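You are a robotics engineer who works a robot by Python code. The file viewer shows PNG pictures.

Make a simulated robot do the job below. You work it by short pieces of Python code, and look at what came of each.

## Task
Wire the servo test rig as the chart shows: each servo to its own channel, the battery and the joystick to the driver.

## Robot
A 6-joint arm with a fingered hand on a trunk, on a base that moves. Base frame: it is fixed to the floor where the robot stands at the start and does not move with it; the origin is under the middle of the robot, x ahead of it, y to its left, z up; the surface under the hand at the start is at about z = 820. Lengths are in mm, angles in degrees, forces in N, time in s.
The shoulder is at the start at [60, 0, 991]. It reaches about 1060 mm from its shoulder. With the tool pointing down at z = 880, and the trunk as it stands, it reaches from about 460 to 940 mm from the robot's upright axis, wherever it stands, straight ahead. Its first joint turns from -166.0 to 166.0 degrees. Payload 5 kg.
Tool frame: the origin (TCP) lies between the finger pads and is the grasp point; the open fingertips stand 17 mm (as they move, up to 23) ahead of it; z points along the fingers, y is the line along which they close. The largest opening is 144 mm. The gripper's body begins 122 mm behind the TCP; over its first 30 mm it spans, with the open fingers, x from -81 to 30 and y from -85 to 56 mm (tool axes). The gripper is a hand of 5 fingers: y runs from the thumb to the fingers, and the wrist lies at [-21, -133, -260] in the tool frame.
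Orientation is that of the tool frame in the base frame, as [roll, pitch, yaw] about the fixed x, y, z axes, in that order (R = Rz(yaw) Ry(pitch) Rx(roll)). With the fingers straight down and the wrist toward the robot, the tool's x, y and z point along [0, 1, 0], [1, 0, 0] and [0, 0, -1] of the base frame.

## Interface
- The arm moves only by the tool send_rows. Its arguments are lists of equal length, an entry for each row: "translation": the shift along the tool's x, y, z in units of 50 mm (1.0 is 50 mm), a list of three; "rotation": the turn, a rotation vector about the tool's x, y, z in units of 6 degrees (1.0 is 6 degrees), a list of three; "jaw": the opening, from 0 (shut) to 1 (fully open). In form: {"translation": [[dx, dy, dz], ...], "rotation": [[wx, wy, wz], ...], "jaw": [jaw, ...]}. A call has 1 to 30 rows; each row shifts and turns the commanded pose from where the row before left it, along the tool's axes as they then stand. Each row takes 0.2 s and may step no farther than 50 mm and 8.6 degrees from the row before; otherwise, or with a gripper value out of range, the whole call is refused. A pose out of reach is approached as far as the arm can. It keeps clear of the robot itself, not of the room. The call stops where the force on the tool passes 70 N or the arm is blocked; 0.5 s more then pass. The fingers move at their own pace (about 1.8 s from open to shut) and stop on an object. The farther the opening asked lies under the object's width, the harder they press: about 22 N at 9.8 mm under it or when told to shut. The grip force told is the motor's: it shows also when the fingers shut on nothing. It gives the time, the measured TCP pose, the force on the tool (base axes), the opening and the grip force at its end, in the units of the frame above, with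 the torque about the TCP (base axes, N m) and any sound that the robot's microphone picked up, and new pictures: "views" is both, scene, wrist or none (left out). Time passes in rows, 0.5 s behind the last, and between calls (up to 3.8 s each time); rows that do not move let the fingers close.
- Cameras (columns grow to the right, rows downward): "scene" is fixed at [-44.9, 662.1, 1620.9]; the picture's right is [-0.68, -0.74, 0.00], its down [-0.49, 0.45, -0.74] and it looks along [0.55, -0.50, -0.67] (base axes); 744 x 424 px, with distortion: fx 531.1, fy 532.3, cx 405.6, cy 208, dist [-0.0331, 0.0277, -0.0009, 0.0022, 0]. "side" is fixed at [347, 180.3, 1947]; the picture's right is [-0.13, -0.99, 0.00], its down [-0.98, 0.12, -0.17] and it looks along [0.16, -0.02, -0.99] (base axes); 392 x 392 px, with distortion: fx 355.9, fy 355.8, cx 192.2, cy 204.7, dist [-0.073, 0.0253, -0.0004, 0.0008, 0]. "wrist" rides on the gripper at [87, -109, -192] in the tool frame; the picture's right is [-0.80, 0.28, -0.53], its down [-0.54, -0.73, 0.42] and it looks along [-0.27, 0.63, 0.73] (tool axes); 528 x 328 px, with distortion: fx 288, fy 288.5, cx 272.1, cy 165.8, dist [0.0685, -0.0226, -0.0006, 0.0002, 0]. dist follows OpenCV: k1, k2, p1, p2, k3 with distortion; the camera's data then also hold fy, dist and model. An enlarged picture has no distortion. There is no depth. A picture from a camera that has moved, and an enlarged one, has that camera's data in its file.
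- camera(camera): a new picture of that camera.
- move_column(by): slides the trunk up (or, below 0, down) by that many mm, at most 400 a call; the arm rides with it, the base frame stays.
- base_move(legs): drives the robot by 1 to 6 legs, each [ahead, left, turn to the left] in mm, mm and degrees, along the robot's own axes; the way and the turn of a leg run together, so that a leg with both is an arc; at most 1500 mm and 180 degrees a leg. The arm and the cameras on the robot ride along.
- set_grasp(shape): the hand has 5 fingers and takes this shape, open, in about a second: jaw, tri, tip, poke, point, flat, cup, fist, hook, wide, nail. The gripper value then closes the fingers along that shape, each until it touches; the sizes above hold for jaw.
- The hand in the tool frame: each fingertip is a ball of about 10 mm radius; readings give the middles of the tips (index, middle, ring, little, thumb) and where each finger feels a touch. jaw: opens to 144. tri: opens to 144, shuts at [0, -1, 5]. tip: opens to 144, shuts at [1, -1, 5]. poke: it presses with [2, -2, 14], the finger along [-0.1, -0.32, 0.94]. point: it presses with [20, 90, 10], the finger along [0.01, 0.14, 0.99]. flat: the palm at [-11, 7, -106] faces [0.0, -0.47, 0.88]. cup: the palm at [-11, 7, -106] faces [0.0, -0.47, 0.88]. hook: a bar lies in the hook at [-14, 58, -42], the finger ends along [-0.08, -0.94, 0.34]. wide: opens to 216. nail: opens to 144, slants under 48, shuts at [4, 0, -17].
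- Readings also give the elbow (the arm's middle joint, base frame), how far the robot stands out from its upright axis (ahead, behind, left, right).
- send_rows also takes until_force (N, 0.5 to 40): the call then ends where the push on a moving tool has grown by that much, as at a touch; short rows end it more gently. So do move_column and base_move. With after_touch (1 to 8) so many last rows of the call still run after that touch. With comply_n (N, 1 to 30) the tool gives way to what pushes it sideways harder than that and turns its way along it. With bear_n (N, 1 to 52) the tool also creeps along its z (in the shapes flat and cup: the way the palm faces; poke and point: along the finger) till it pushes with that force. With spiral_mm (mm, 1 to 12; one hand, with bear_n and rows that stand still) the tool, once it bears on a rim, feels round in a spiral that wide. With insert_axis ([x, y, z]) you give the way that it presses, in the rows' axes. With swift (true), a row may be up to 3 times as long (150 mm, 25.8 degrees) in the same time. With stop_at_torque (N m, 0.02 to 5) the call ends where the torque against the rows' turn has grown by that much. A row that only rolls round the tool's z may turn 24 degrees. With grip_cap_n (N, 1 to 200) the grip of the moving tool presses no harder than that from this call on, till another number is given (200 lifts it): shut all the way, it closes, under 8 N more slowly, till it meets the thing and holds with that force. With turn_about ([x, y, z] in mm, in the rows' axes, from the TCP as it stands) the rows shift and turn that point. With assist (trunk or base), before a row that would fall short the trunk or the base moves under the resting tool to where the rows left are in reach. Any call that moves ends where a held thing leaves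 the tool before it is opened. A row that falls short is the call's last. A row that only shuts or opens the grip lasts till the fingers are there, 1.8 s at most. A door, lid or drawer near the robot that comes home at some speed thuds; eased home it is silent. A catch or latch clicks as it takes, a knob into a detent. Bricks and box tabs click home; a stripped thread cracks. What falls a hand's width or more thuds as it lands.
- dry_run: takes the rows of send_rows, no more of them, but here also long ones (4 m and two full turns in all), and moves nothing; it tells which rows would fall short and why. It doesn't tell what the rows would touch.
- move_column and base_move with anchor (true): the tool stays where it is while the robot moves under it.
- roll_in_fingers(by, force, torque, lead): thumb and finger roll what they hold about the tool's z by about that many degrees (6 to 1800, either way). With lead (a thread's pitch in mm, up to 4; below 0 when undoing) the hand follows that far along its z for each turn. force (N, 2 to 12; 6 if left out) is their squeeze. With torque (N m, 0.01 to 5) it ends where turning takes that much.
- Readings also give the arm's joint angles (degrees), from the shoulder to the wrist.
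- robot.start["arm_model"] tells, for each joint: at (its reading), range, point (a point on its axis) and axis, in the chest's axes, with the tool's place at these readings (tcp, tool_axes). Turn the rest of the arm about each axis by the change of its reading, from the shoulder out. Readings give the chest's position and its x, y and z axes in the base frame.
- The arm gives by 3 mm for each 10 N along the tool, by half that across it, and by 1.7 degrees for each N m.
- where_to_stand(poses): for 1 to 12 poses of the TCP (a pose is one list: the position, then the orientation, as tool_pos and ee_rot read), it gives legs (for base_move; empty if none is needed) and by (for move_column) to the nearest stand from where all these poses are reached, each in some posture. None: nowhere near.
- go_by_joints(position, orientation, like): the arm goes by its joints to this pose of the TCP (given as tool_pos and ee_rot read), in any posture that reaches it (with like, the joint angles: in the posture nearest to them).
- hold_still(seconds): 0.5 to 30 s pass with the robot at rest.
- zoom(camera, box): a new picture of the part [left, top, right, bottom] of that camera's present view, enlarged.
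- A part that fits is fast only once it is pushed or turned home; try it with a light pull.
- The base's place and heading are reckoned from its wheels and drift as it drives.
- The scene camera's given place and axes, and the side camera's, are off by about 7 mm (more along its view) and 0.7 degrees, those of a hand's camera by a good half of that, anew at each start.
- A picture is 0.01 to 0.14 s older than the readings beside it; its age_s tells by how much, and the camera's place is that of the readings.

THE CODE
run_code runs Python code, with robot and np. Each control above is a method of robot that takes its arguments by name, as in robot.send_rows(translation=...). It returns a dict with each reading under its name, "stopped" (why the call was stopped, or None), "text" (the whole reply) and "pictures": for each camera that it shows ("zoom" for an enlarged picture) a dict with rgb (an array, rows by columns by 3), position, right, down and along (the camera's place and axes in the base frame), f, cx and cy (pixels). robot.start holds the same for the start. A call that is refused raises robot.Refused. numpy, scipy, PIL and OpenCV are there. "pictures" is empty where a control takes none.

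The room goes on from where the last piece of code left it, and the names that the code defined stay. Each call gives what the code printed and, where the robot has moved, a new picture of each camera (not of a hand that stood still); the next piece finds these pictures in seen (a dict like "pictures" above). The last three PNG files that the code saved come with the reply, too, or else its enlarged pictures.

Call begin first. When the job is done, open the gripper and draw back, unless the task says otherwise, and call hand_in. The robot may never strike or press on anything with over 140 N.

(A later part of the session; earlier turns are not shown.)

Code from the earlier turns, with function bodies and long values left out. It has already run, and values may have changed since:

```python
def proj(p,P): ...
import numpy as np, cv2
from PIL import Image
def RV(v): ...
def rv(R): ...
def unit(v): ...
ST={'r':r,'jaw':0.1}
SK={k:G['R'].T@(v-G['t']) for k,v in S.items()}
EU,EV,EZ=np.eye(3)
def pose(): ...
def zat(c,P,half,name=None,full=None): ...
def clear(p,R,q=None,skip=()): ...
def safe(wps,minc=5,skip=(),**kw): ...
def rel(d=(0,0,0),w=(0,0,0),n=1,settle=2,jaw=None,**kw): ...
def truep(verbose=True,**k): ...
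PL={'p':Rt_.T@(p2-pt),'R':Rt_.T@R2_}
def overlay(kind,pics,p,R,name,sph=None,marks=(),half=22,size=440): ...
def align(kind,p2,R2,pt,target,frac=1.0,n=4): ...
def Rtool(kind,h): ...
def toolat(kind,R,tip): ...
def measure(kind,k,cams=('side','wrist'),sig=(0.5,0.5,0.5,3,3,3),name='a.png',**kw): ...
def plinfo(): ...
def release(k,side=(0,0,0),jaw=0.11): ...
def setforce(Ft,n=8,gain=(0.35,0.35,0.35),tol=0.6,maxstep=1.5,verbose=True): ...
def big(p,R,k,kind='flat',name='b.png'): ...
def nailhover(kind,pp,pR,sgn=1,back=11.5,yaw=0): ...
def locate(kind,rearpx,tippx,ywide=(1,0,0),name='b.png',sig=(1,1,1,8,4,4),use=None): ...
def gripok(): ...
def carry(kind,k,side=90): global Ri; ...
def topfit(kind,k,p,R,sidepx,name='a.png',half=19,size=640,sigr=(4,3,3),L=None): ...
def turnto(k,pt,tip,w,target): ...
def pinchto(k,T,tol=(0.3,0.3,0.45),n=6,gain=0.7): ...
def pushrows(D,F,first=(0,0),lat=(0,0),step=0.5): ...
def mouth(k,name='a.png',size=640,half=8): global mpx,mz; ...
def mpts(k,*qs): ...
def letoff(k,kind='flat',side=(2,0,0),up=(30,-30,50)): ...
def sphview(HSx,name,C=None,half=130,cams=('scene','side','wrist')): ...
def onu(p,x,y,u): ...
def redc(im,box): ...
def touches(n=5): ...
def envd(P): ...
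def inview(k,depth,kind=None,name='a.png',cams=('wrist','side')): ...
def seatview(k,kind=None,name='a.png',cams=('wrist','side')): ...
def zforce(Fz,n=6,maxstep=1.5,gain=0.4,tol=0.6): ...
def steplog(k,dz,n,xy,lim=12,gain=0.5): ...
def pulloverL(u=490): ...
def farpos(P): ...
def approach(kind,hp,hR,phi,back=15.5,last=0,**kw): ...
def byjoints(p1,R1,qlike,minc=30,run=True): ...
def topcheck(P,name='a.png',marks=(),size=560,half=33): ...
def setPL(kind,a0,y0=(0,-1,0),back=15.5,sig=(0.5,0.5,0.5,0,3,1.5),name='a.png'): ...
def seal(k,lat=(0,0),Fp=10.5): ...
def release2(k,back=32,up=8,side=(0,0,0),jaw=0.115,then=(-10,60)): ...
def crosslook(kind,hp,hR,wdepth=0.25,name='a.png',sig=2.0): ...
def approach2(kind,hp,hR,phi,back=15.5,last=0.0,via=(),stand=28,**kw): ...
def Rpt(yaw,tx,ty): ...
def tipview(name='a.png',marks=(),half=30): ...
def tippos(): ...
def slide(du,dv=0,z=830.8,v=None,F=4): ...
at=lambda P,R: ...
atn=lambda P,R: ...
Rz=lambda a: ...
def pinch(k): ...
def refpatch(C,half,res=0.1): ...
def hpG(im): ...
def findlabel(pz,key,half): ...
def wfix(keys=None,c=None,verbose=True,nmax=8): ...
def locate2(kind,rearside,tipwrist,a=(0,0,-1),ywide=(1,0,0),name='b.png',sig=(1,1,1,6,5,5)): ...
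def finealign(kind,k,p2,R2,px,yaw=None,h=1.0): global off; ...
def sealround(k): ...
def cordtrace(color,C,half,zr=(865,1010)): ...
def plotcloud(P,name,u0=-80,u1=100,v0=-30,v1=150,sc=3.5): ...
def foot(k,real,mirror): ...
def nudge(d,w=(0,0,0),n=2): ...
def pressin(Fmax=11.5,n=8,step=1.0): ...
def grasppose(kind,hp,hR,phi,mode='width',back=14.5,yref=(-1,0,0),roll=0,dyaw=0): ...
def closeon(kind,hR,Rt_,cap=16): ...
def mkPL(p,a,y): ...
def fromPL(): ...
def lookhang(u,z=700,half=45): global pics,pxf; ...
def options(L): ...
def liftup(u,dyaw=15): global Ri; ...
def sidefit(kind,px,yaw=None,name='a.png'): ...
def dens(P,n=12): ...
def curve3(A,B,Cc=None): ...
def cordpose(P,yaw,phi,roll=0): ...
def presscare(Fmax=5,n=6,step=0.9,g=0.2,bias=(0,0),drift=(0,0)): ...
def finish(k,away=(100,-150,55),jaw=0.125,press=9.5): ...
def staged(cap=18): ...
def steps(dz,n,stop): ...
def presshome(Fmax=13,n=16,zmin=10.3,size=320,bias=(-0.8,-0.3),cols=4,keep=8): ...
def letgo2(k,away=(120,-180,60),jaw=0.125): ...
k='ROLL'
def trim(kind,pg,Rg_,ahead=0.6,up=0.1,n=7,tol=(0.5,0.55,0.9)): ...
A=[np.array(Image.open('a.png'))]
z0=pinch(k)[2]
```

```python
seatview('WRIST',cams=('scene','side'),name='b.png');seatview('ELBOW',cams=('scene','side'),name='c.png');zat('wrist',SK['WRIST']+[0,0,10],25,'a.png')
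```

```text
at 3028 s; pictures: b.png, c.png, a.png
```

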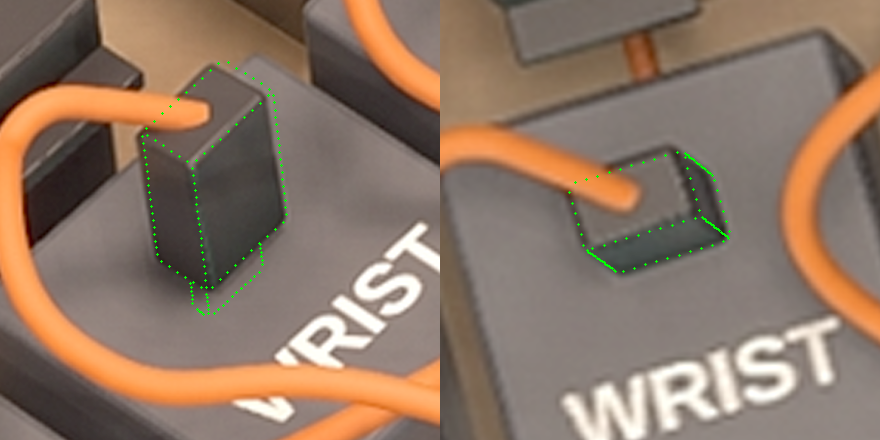

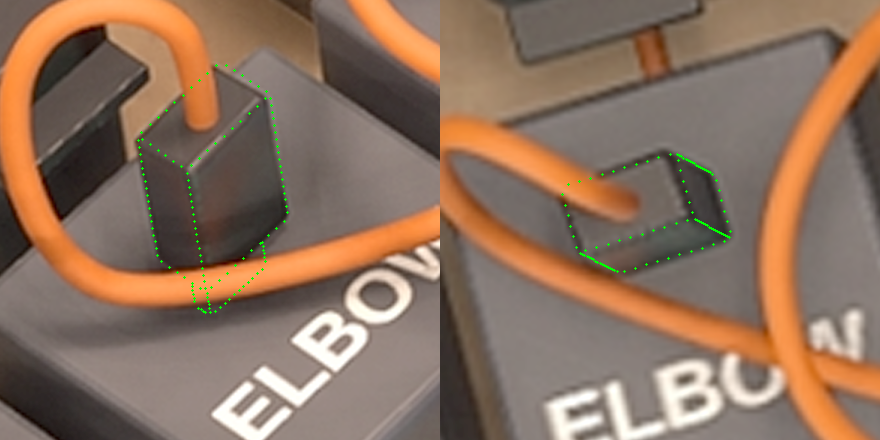

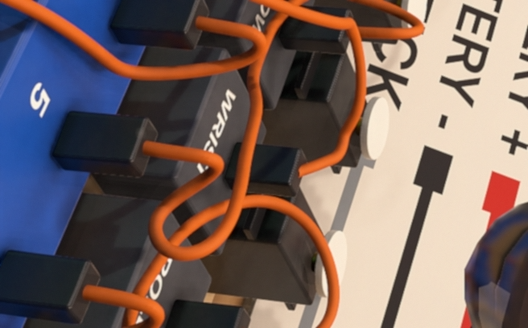

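```python
k='CLAW';lookhang(222,z=700)
```

```text
check: worst (90.4, 'table', 'h8', [264.0, -185.0, 791.0]) maxjstep 4.0 ikerr 0.0 qend [ 29.  28.   0. 125. -82. -69. -11.] min|J6| 69.0
t 3032.2 p [ 263.8  -183.06  745.95] x [ 0.   -0.67 -0.74] z [-0.    0.74 -0.67] F [ 0.11 -0.53 -1.  ] w 24.2 g 0.0 q [28.9, 27.6, 0.0, 125.8, -81.8, -69.2, -11.0]
at 3032 s; pictures: scene, wrist, side, b.png, a.png
```

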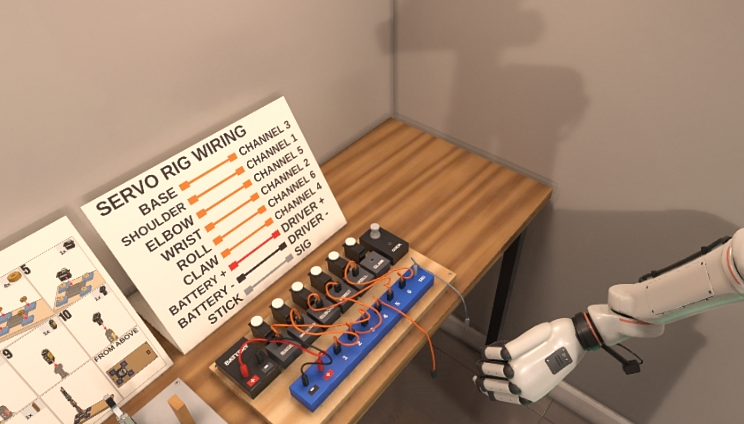

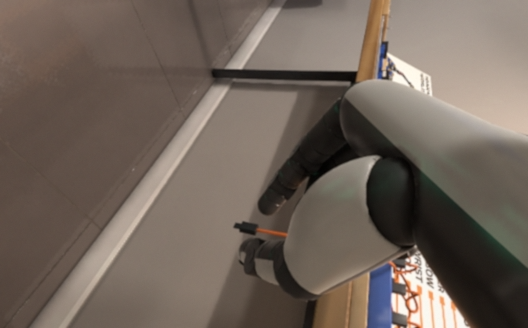

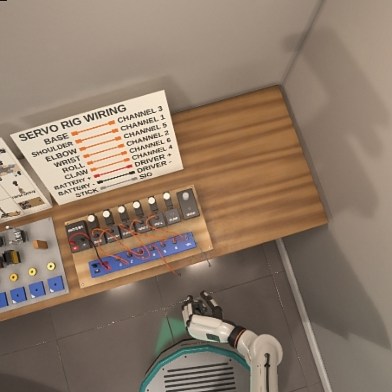

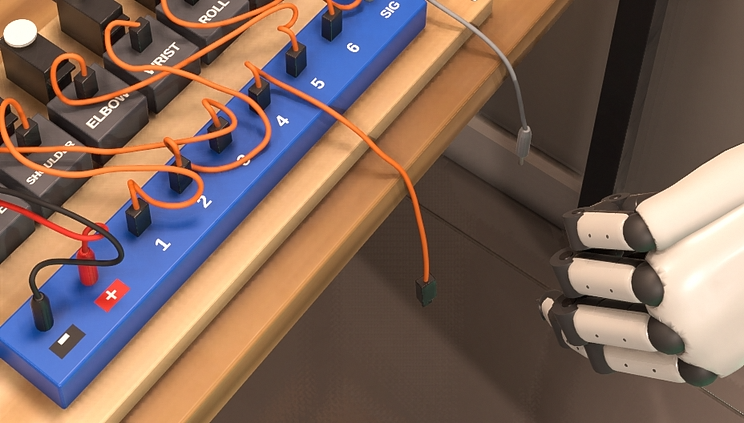

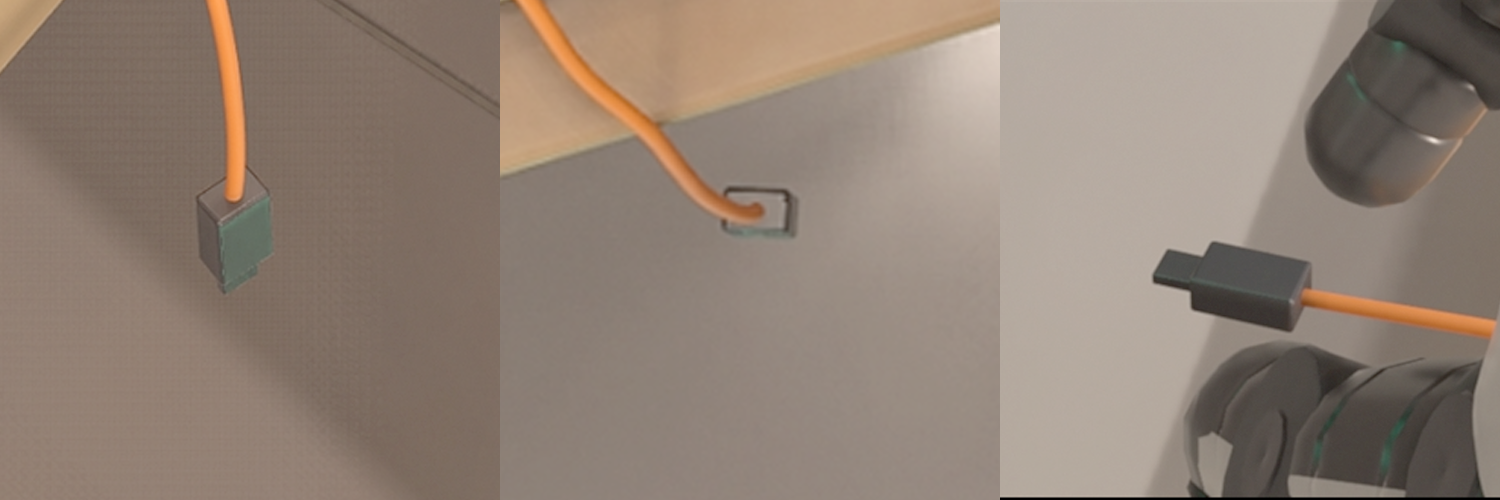

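```python
hp,hR=locate('flat',[(234,194),(756,209)],[(240,283),(1160,265)],ywide=RV([0,0,-17.8])@EU,sig=(1,1,1,8,4,4))
print(hp,hR)
phi,roll,dyaw=39,6,0
pg,Rg_=grasppose('flat',hp,hR,phi,back=15.5,roll=roll,dyaw=dyaw)
pt,Rt_=approach2('flat',hp,hR,phi,stand=20,roll=roll,dyaw=dyaw)
pt,Rt_,ok=trim('flat',pg,Rg_,ahead=0.5,up=0.4);topcheck(hp-15.5*hR[:,0],marks=[hp-20*hR[:,0]],name='a.png');print(ok)
```

```text
(array([225.54, -98.36, 707.36]), [0.15, 0.15]) (array([ 225.35, -101.41,  682.27]), [1.03, 1.03]) 25.2716922239685
plug [ 225.57 -100.21  688.36] d [ 0.16  0.26 -1.66] hand off [ 0.12 -1.06 -1.65] score 0.35 axis [ 0.02 -0.11 -0.99] wide [ 0.95 -0.32  0.05]
[ 225.57 -100.21  688.36] [[ 0.02  0.95 -0.32]
 [-0.11 -0.32 -0.94]
 [-0.99  0.05  0.1 ]]
grasp clearance [(6.0, 'table', 'h26'), (38.5, 'board', 'h26')]
check: worst (19.7, 'table', 'h26', [220.0, -114.0, 722.0]) maxjstep 7.7 ikerr 0.0 qend [ 14.  29.   0. 128. -54. -55. -18.] min|J6| 54.0
t 3034.4 p [ 220.29 -111.55  721.75] x [-0.27 -0.65 -0.71] z [ 0.19  0.68 -0.7 ] F [ 0.35  0.85 -0.4 ] w 24.5 g 0.0 q [14.2, 29.9, 0.0, 127.5, -53.8, -54.7, -17.3] 
plug [224.01 -94.96 688.97] d [-1.55  5.25  0.61] hand off [0. 0. 0.] score 0.54 axis [ 0.02 -0.12 -0.99] wide [ 0.94 -0.34  0.06]
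   to go [-0.14 -0.36  4.79]
plug [224.07 -97.11 689.02] d [-1.5   3.1   0.67] hand off [0. 0. 0.] score 0.54 axis [ 0.02 -0.12 -0.99] wide [ 0.94 -0.33  0.06]
   to go [-0.89 -0.03 12.68]
plug [224.96 -96.67 688.71] d [-0.61  3.54  0.35] hand off [0. 0. 0.] score 0.56 axis [ 0.02 -0.11 -0.99] wide [ 0.94 -0.34  0.06]
   to go [-0.59 -0.65  0.07]
plug [224.96 -96.69 688.72] d [-0.61  3.52  0.36] hand off [0. 0. 0.] score 0.56 axis [ 0.02 -0.12 -0.99] wide [ 0.94 -0.33  0.06]
== residual [-0.6  -0.65  0.07] [-0.07 -0.13 -0.18]
target in tool (reading) [ 1.81 -1.11  5.75]
plug [224.95 -96.65 688.71] d [-0.61  3.56  0.35] hand off [0. 0. 0.] score 0.56 axis [ 0.02 -0.12 -0.99] wide [ 0.94 -0.34  0.06]
   trim [0.94 0.74 0.69]
plug [224.58 -95.9  689.11] d [-0.99  4.31  0.75] hand off [0. 0. 0.] score 0.56 axis [ 0.02 -0.12 -0.99] wide [ 0.94 -0.33  0.06]
   trim [0.25 0.65 0.34]
plug [224.61 -96.89 688.43] d [-0.95  3.32  0.07] hand off [0. 0. 0.] score 0.56 axis [ 0.02 -0.12 -0.99] wide [ 0.94 -0.33  0.06]
   trim [ 0.16  0.38 -1.05]
plug [223.98 -96.15 687.93] d [-1.59  4.06 -0.43] hand off [0. 0. 0.] score 0.56 axis [ 0.02 -0.12 -0.99] wide [ 0.94 -0.34  0.06]
   trim [-0.46  0.65  0.25]
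plug [223.97 -96.2  687.94] d [-1.6   4.01 -0.41] hand off [0. 0. 0.] score 0.56 axis [ 0.02 -0.12 -0.99] wide [ 0.94 -0.34  0.06]
   trim [-0.49  0.63  0.19]
plug [224.3  -96.82 689.  ] d [-1.26  3.39  0.64] hand off [0. 0. 0.] score 0.56 axis [ 0.02 -0.12 -0.99] wide [ 0.94 -0.33  0.06]
   trim [ 0.92 -0.2  -1.56]
plug [225.46 -96.02 688.63] d [-0.11  4.19  0.27] hand off [0. 0. 0.] score 0.55 axis [ 0.02 -0.12 -0.99] wide [ 0.94 -0.33  0.06]
   trim [-0.78 -0.05  0.15]
target in tool (reading) [ 2.16 -1.21  5.12]
False
at 3043 s; pictures: scene, wrist, side, b.png, c.png, a.png
```

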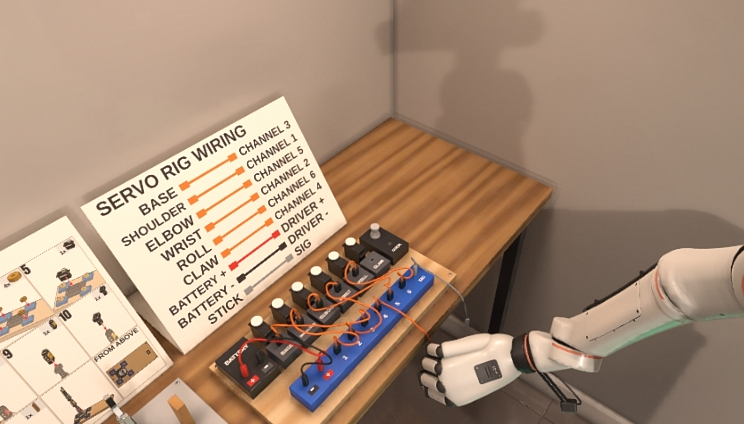

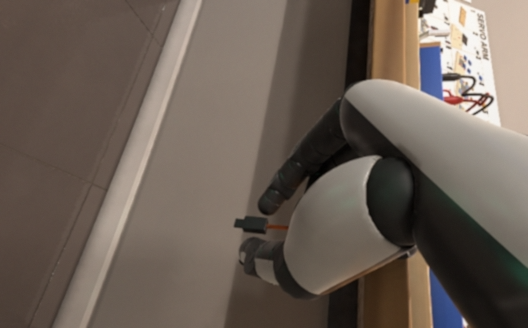

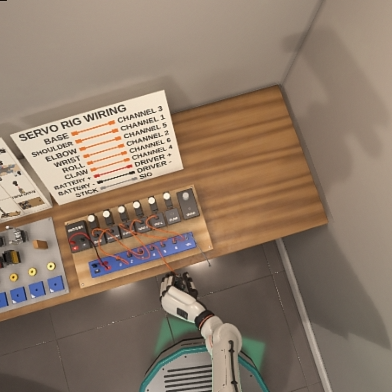

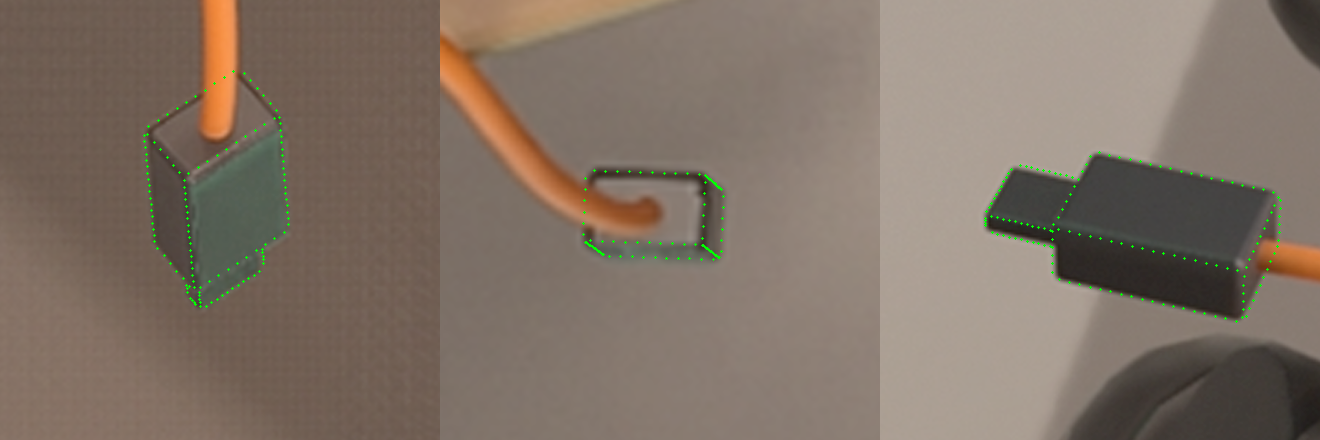

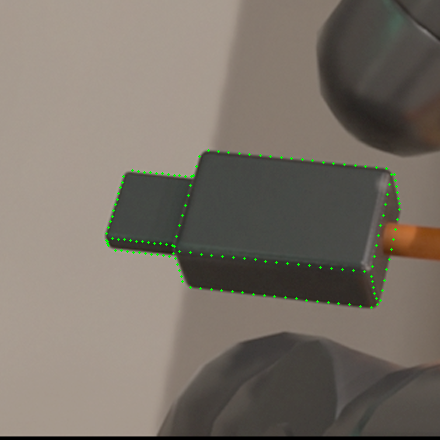

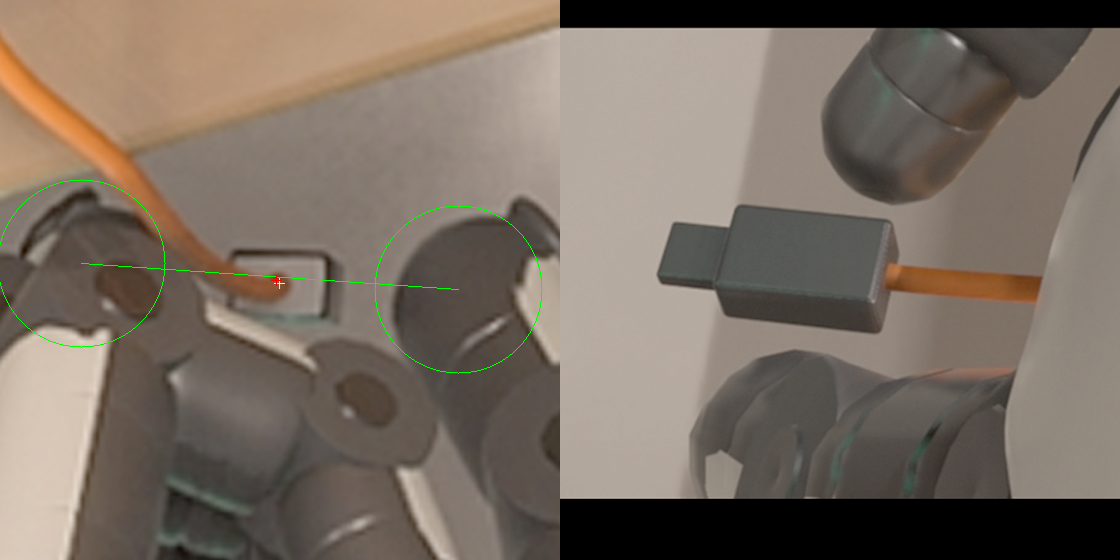

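```python
pt,Rt_,ok=trim('flat',pg,Rg_,ahead=0.7,up=0.3,n=8,tol=(0.55,0.7,1.1));topcheck(hp-15.5*hR[:,0],marks=[hp-20*hR[:,0]],name='b.png');print(ok)
if ok:
    a0=Rt_.T@hR[:,0];a0[1]=-0.12
    staged();setPL('flat',a0)
```

```text
plug [223.98 -96.03 689.28] d [-1.59  4.18  0.92] hand off [0. 0. 0.] score 0.56 axis [ 0.02 -0.12 -0.99] wide [ 0.94 -0.33  0.06]
   trim [ 0.65  0.72 -0.1 ]
plug [225.23 -96.   688.29] d [-0.34  4.21 -0.06] hand off [0. 0. 0.] score 0.55 axis [ 0.02 -0.12 -0.99] wide [ 0.94 -0.33  0.06]
   trim [-0.1  -0.38  0.42]
target in tool (reading) [ 3.22 -1.26  5.32]
True
z 709.8 p [223.85 -99.68] F [-0.54 -0.21  0.1 ] w 14.7 g 3.9 touch [[1.3, 5.0, 5.5], None, None, None, [1.1, -6.8, 3.7]] | None | ['mean force: [-0.06, 0.09, -0.13]']
z 709.8 p [223.85 -99.68] F [ 0.49 -0.08  0.  ] w 12.4 g 9.5 touch [[2.0, 5.3, 4.5], None, None, None, [1.7, -6.7, 4.0]] | None | ['mean force: [0.08, -0.02, 0.11]']
z 709.8 p [223.85 -99.68] F [-0.28 -0.46  0.1 ] w 11.0 g 18.5 touch [[1.4, 5.9, 5.0], None, None, None, [0.8, -5.6, 4.1]] | None | ['mean force: [0.22, 0.11, -0.12]']
touch idx [1.25 6.5  4.55] thumb [ 0.75 -6.1   4.45] centres [ 1.6 12.7  5.6] [ -0.6 -15.    2.9] mid [1.  0.2 4.5]
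plug [227.03 -97.77 688.56] d [ 1.14 -0.42 -1.04] hand off [0. 0. 0.] score 0.45 axis [ 0.03 -0.15 -0.99] wide [ 0.95 -0.31  0.08]
in tool [13.86 -2.73 14.46] axis [ 0.79 -0.13  0.6 ] phi 37.1 wide [-0.1  -0.99 -0.08] pinch in plug [-16.4    0.64   0.13]
at 3047 s; pictures: scene, wrist, side, c.png, b.png, a.png
```

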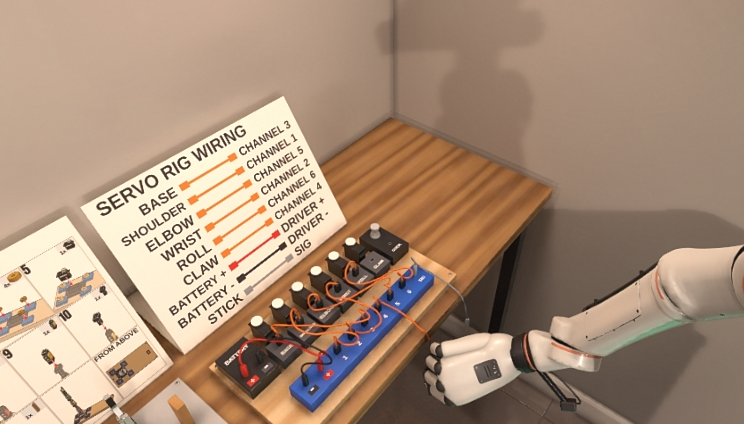

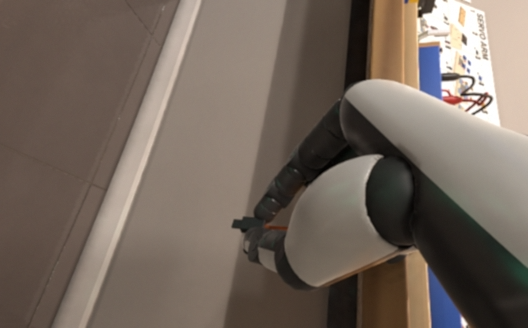

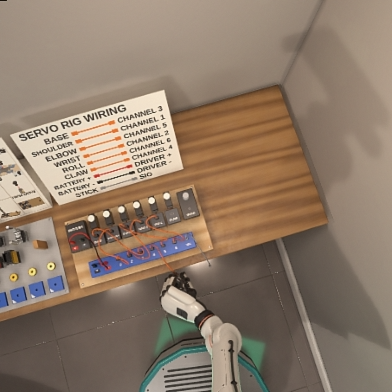

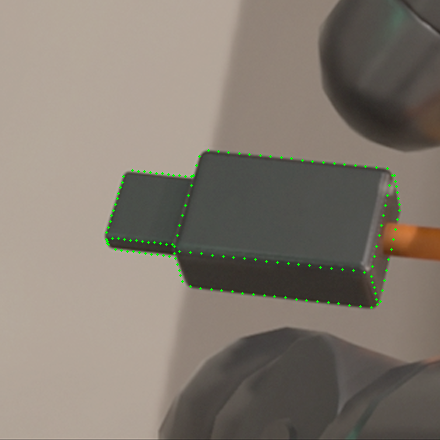

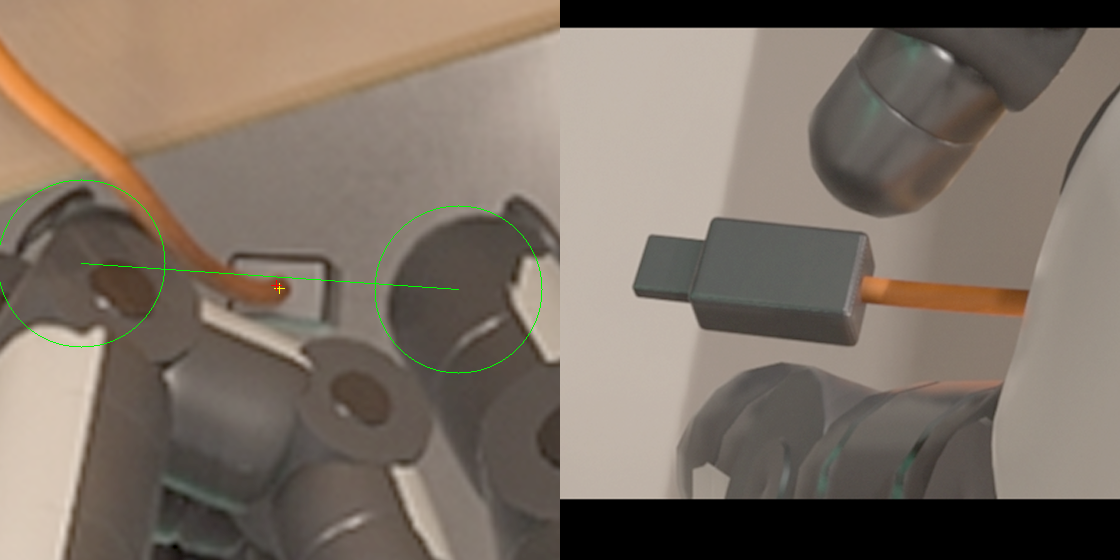

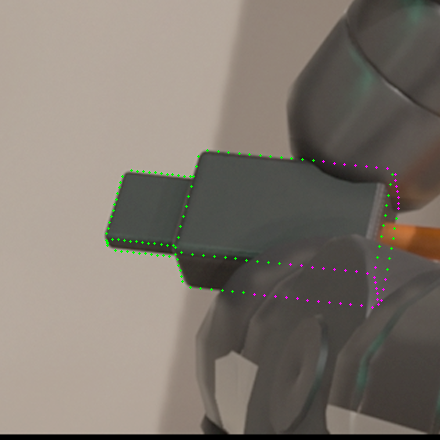

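```python
liftup(235,dyaw=6)
```

```text
[2.9  7.56 0.05]
check: worst (27.2, 'table', 'h26', [222.0, -122.0, 720.0]) maxjstep 6.3 ikerr 0.0 qend [ 26.   5.   0. 117. -82. -84.  28.] min|J6| 55.0
t 3055.3 p [ 235.8  -136.44 1000.35] x [-0.1  -0.6  -0.79] z [-0.08  0.8  -0.59] F [-0.6  -1.11 -0.4 ] w 11.0 g 18.0 q [25.7, 4.7, 0.0, 117.2, -81.8, -84.4, 27.2] 
True
touch idx [1.47 5.97 5.23] thumb [ 1.17 -5.9   4.  ] centres [ 1.6 12.7  5.6] [ -0.6 -15.    2.9] mid [1.32 0.03 4.62]
plug [ 234.94 -131.81  979.61] d [ 1.03  0.49 -1.08] hand off [0. 0. 0.] score 0.44 axis [ 0.01 -0.03 -1.  ] wide [1.   0.   0.01]
in tool [13.91 -2.81 14.32] axis [ 0.81 -0.14  0.57] phi 35.2 wide [-0.11 -0.99 -0.09] pinch in plug [-16.36   0.74   0.53]
target in tool (reading) [ 0.9 -1.2  4.5]
at 3056 s; pictures: scene, wrist, side, a.png, b.png, c.png
```

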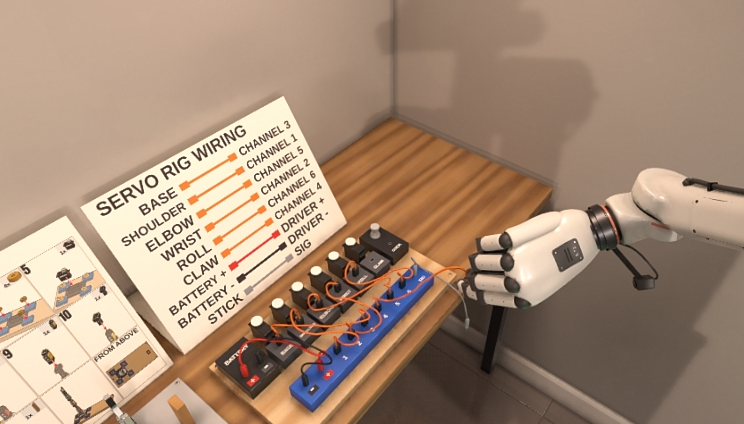

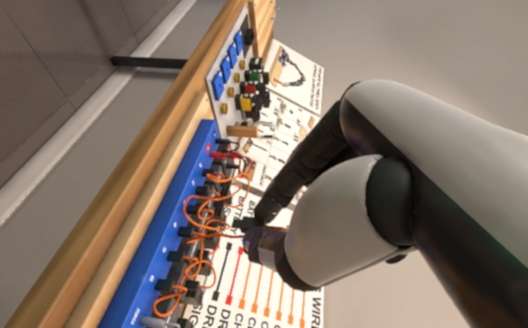

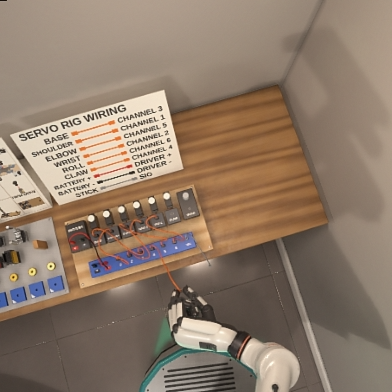

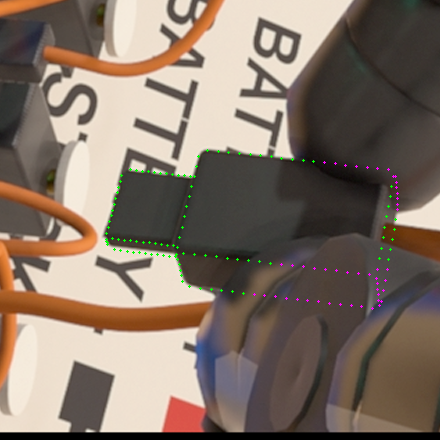

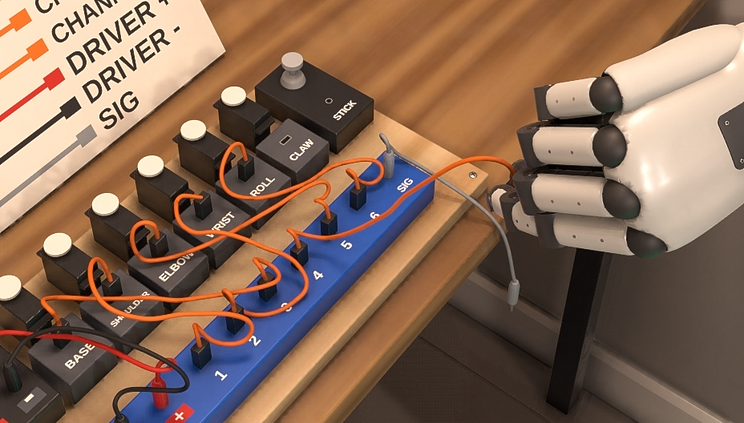

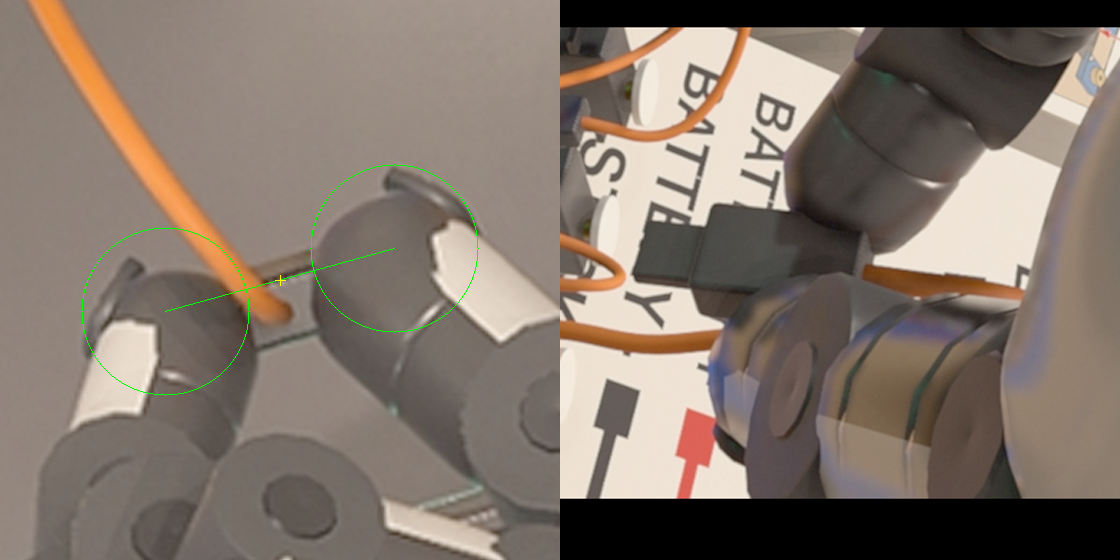

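```python
sidefit('flat',(279,311),yaw=0.7,name='c.png')
pt,Rt_,cw=truep(verbose=False);p_=pt+Rt_@PL['p'];R_=Rt_@PL['R'];zs=zat('side',p_,25);sc=zs['f']/((p_-zs['position'])@zs['along'])
dv=unit(proj(zs,p_+EV)[0]-proj(zs,p_)[0]);band=(proj(zs,p_)[0]-proj(zs,p_-20*R_[:,0])[0])@dv/sc;print('model band mm',band,'observed',18*0.96/8.35)
```

```text
wfix ['LSIG', 'L6', 'L5', 'L4', 'L3', 'L2', 'L1', 'LWRIST', 'LD+', 'LELBOW'] of 11 [ 1.87 -4.59  1.44  0.   -0.06  0.21]
true [ 235.88 -139.93 1000.85] minus reading [-0.03 -3.57  0.59] [-0.13 -0.17  0.05]
top shift [ 0.01 -0.2   0.03] [0.09, 0.09]
plug [ 235.99 -136.7   980.85] d [-0.1   0.29 -0.1 ] hand off [0. 0. 0.] score 0.45 axis [ 0.01 -0.02 -1.  ] wide [1.   0.01 0.01]
in tool [13.89 -2.72 14.49] axis [ 0.8  -0.14  0.58] phi 36.0 wide [-0.11 -0.99 -0.08] pinch in plug [-16.44   0.74   0.44]
model band mm 0.9679967806556278 observed 2.0694610778443114
at 3056 s; pictures: c.png
```

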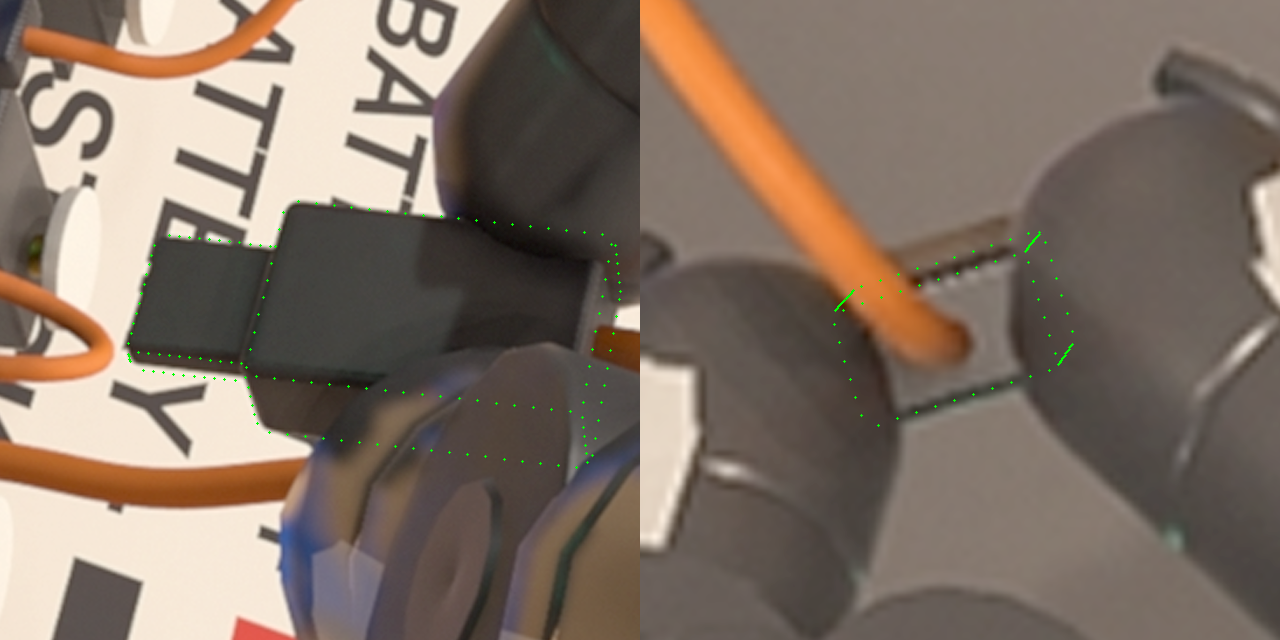

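```python
def leanfix(dv,kind='flat',name='c.png',yaw=None):
    L=20 if kind=='flat' else 26.5
    pt,Rt_,cw=truep(verbose=False);p=pt+Rt_@PL['p'];R=Rt_@PL['R'];top=p-L*R[:,0];d=unit(p-cw.c['position'])
    p2=p+d*dv/d[1];a=unit(p2-top);y=unit(R[:,1]-a*(a@R[:,1]));R2=np.stack([a,y,np.cross(a,y)],1)
    PL.update(p=Rt_.T@(p2-pt),R=Rt_.T@R2);plinfo();overlay(kind,[cw(zat('wrist',p-3*R[:,0],20)),zat('side',p-10*R[:,0],25)],p2,R2,name,half=19,size=640)
leanfix(1.2)
Ri=Rtool('flat',[0,1,0]); hov=toolat('flat',Ri,SK[k]+[0,0,22]);print(Ri,hov, rv(Ri@pose()[1].T));print(clear(hov-[0,0,33],Ri)[:5])
r=safe([(np.array([275,-75,1012.]),Ri),(np.array([305,5,1008.]),Ri),(np.array([305,72,985.]),Ri),(np.array([280,84,950.]),Ri)],lin=8,ang=3)
print(gripok());touches(3)
zat('scene',[250,40,900],130,'a.png');zat('side',[250,30,900],130,'b.png')
```

```text
in tool [13.48 -2.1  15.69] axis [ 0.77 -0.1   0.63] phi 39.5 wide [-0.09 -0.99 -0.06] pinch in plug [-16.83   0.86   0.65]
[[-0.09 -0.99 -0.06]
 [-0.63  0.01  0.77]
 [-0.77  0.1  -0.63]] [266.63  83.73 912.71] [-2.63 -1.61 -0.72]
[(2.4, 'blocks', 'h8'), (5.5, 'plugROLL', 'h2'), (17.2, 'servos', 'h8'), (23.2, 'plugSIG', 'h12'), (28.9, 'board', 'h8')]
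check: worst (58.4, 'knob', 'h8', [280.0, 84.0, 950.0]) maxjstep 5.4 ikerr 0.0 qend [ 17.  40.   0.  72. -88. -77.  39.] min|J6| 77.0
t 3064.3 p [279.39  84.16 952.25] x [-0.09 -0.63 -0.77] z [-0.05  0.77 -0.63] F [-1.02 -0.03  0.  ] w 10.7 g 18.6 q [16.8, 39.5, 0.0, 72.5, -88.2, -76.7, 39.2] 
True
touch idx [2.87 5.07 5.  ] thumb [ 2.63 -6.87  3.77] centres [ 3.9 12.5  4.4] [  1.9 -15.3   3.5] mid [ 2.75 -0.9   4.38]
at 3065 s; pictures: scene, wrist, side, c.png, a.png, b.png
```

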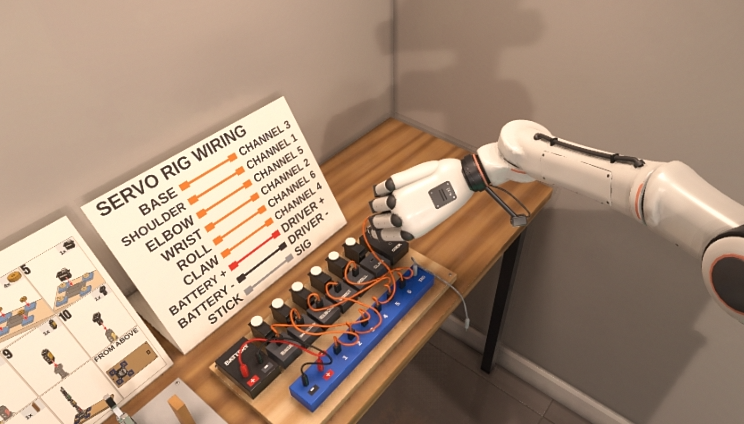

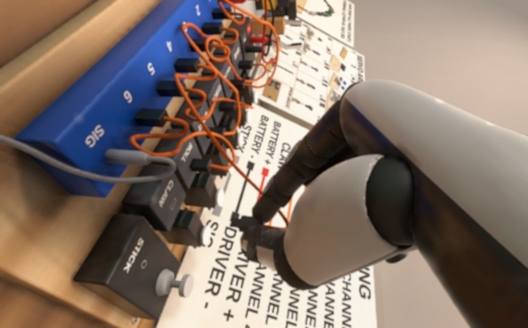

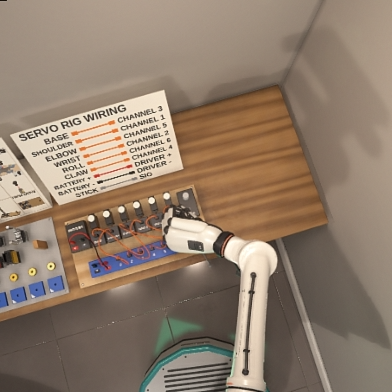

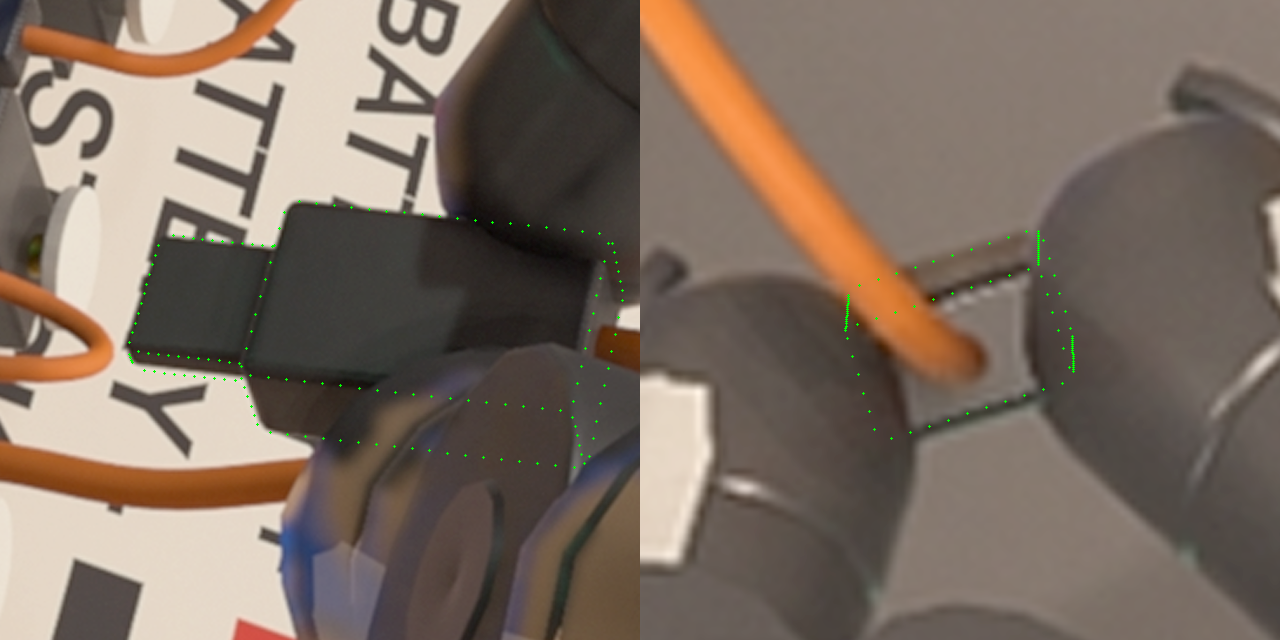

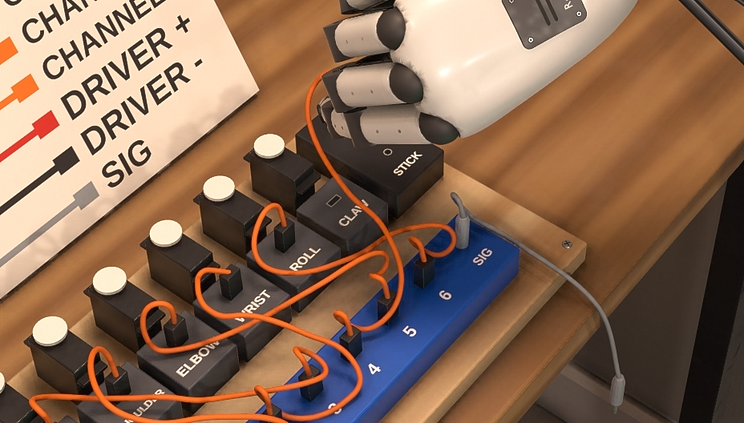

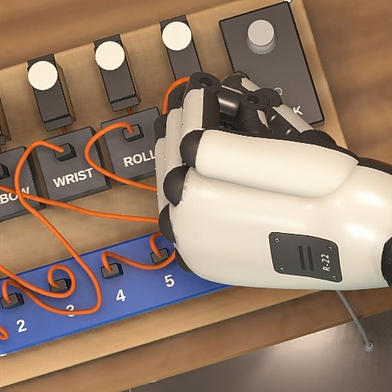

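```python
PL['p']=PL['p']+[2.0,-0.5,-0.3];hov=toolat('flat',Ri,SK[k]+[0,0,22])
r=safe([(hov+[4,0,14],Ri),(hov,Ri)],lin=6,ang=3,until_force=3);touches(2)
p2,R2,pt,e=measure('flat',k,cams=('wrist',),sig=(0.7,0.7,0.7,2,2,2))
big(p2,R2,k);zat('wrist',SK[k]+[0,0,15],55,'c.png')
```

```text
check: worst (28.1, 'plugROLL', 'h0', [266.0, 85.0, 914.0]) maxjstep 2.0 ikerr 0.0 qend [ 16.  41.   0.  75. -87. -74.  34.] min|J6| 74.0
t 3067.7 p [265.99  86.47 913.85] x [-0.09 -0.63 -0.77] z [-0.05  0.77 -0.63] F [-0.03  0.41 -0.4 ] w 10.7 g 18.1 q [15.6, 40.9, 0.0, 75.9, -86.7, -73.5, 33.5] 
touch idx [1.7  5.45 4.75] thumb [ 1.9  -7.35  3.45] centres [ 2.2 11.8  5.3] [  1.9 -15.3   3.5] mid [ 1.8  -0.95  4.1 ]
wfix ['LSIG', 'L6', 'L5', 'LSTICK', 'STICK', 'LCLAW', 'L4', 'CLAW', 'LWRIST'] of 11 [ 0.94 -3.26  1.34  0.01 -0.09  0.12]
true [265.44  83.59 913.07] minus reading [-0.53 -2.78 -0.98] [-0.2  -0.18  0.06]
plug [264.7   86.35 892.04] d [-1.18  0.78  0.86] hand off [-0.08 -0.01  0.06] score 0.44 axis [-0.06 -0.01 -1.  ] wide [ 1.    0.   -0.06]
in tool [14.46 -1.41 15.55] axis [ 0.78 -0.04  0.63] phi 38.7 wide [-0.04 -1.   -0.01] w 11.5 g 18.2
== tip [-2.43 -1.04 21.83] skew [ 0.83 -3.7  -0.03]
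at 3068 s; pictures: scene, wrist, side, a.png, b.png, c.png
```

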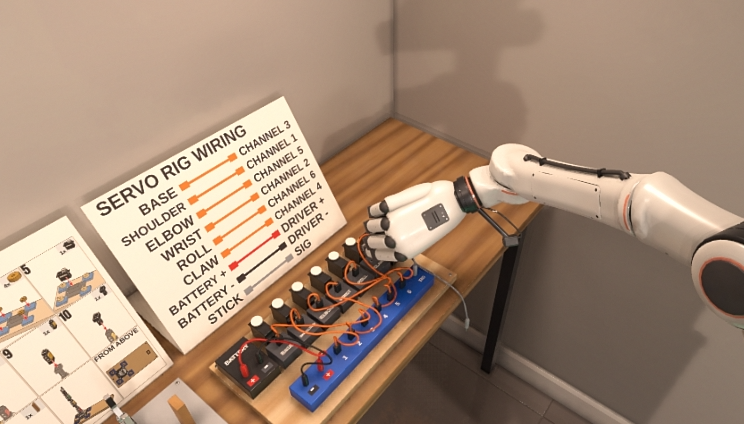

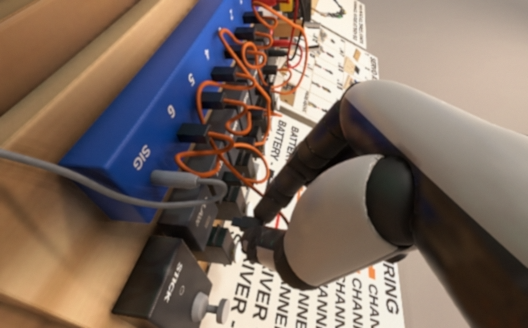

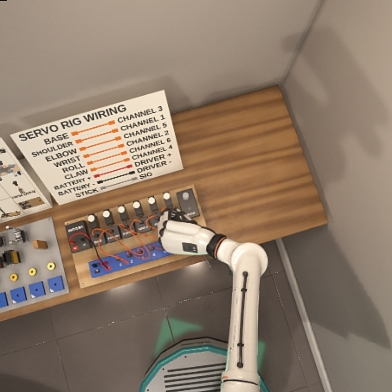

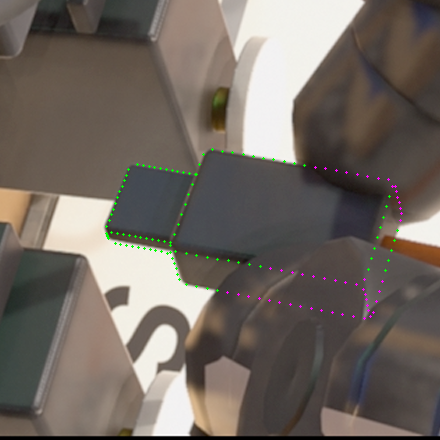

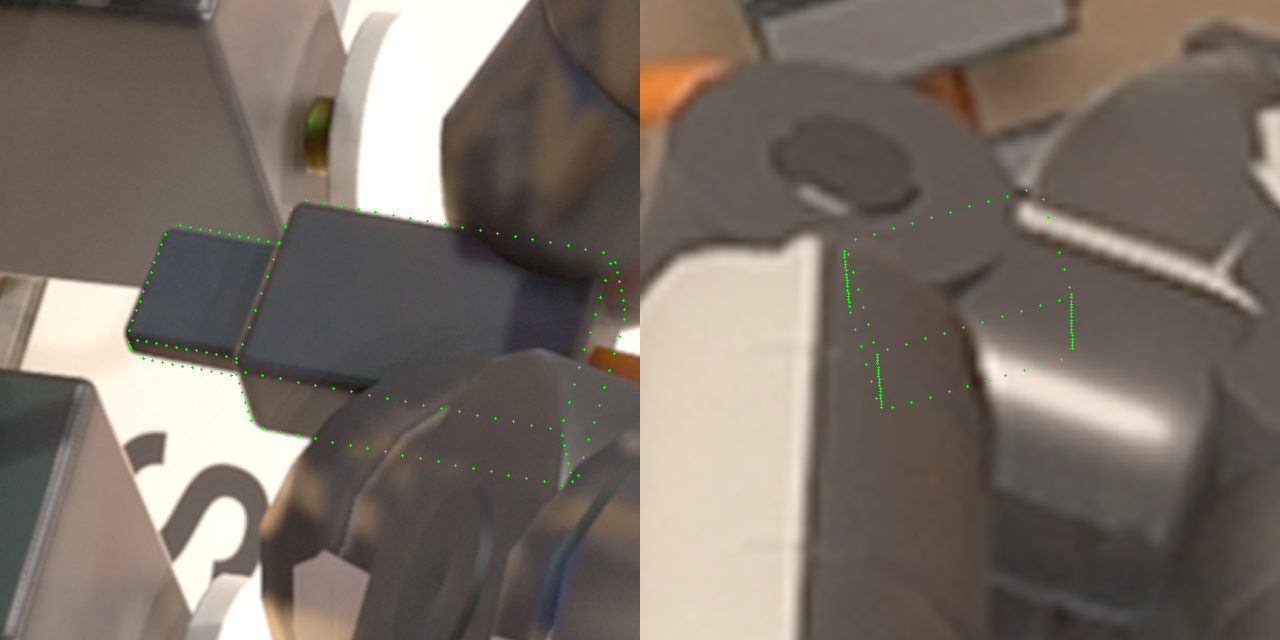

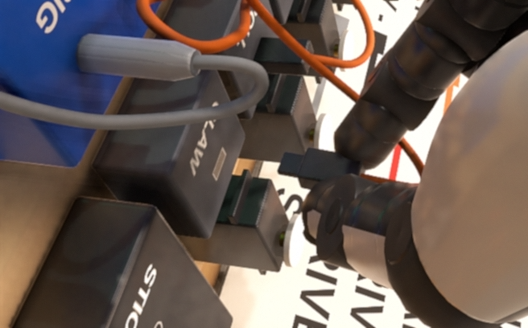

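```python
align('flat',p2,R2,pt,SK[k]+[0,0,4.0],frac=0.55,n=6);touches(2)
p2,R2,pt,e=measure('flat',k,cams=('wrist',),sig=(0.3,0.3,0.3,1.5,1.5,1.5));off=pinch(k)-e;print(off)
pinchto(k,off+[0,0,0.8],n=7);inview(k,-0.8,name='b.png');mouth(k,'c.png');print(pinch(k)-off,ST['r']['fingertips'][0],ST['r']['fingertips'][4])
```

```text
align d [  1.4    0.81 -17.83] w [ 0.46 -2.04 -0.02]
touch idx [2.1 5.1 3.8] thumb [ 1.3  -6.85  4.15] centres [ 2.2 11.8  5.3] [  0.5 -15.3   3.6] mid [ 1.7  -0.88  3.98]
wfix ['LSIG', 'L6', 'L5', 'LSTICK', 'STICK', 'LCLAW', 'L4', 'CLAW'] of 11 [ 1.78 -3.6   1.03  0.01 -0.08  0.28]
true [269.54  83.69 895.29] minus reading [-0.85 -1.82 -0.77] [-0.27 -0.03  0.13]
plug [269.58  86.98 874.21] d [-0.    0.49  0.02] hand off [-0.11  0.04 -0.04] score 0.35 axis [-0.01  0.   -1.  ] wide [ 1.   -0.06 -0.01]
in tool [14.11 -1.51 15.86] axis [ 0.77 -0.06  0.64] phi 39.5 wide [-0.02 -1.   -0.07] w 11.4 g 17.5
== tip [ 2.88 -0.29  3.99] skew [-0.   -0.5   3.51]
[ 1.03 -0.41 25.24]
pinchto [[3.91, -0.7, 29.23], [1.41, -0.16, 27.22], [2.22, 0.0, 26.31], [1.33, -1.1, 26.15], [0.8, -0.12, 26.11]]
pinch rel socket [ 0.8  -0.12 26.11] n 8
[-0.23  0.29  0.87] [2.2, 11.8, 5.3] [0.3, -15.2, 4.6]
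at 3074 s; pictures: scene, wrist, side, a.png, b.png, c.png
```

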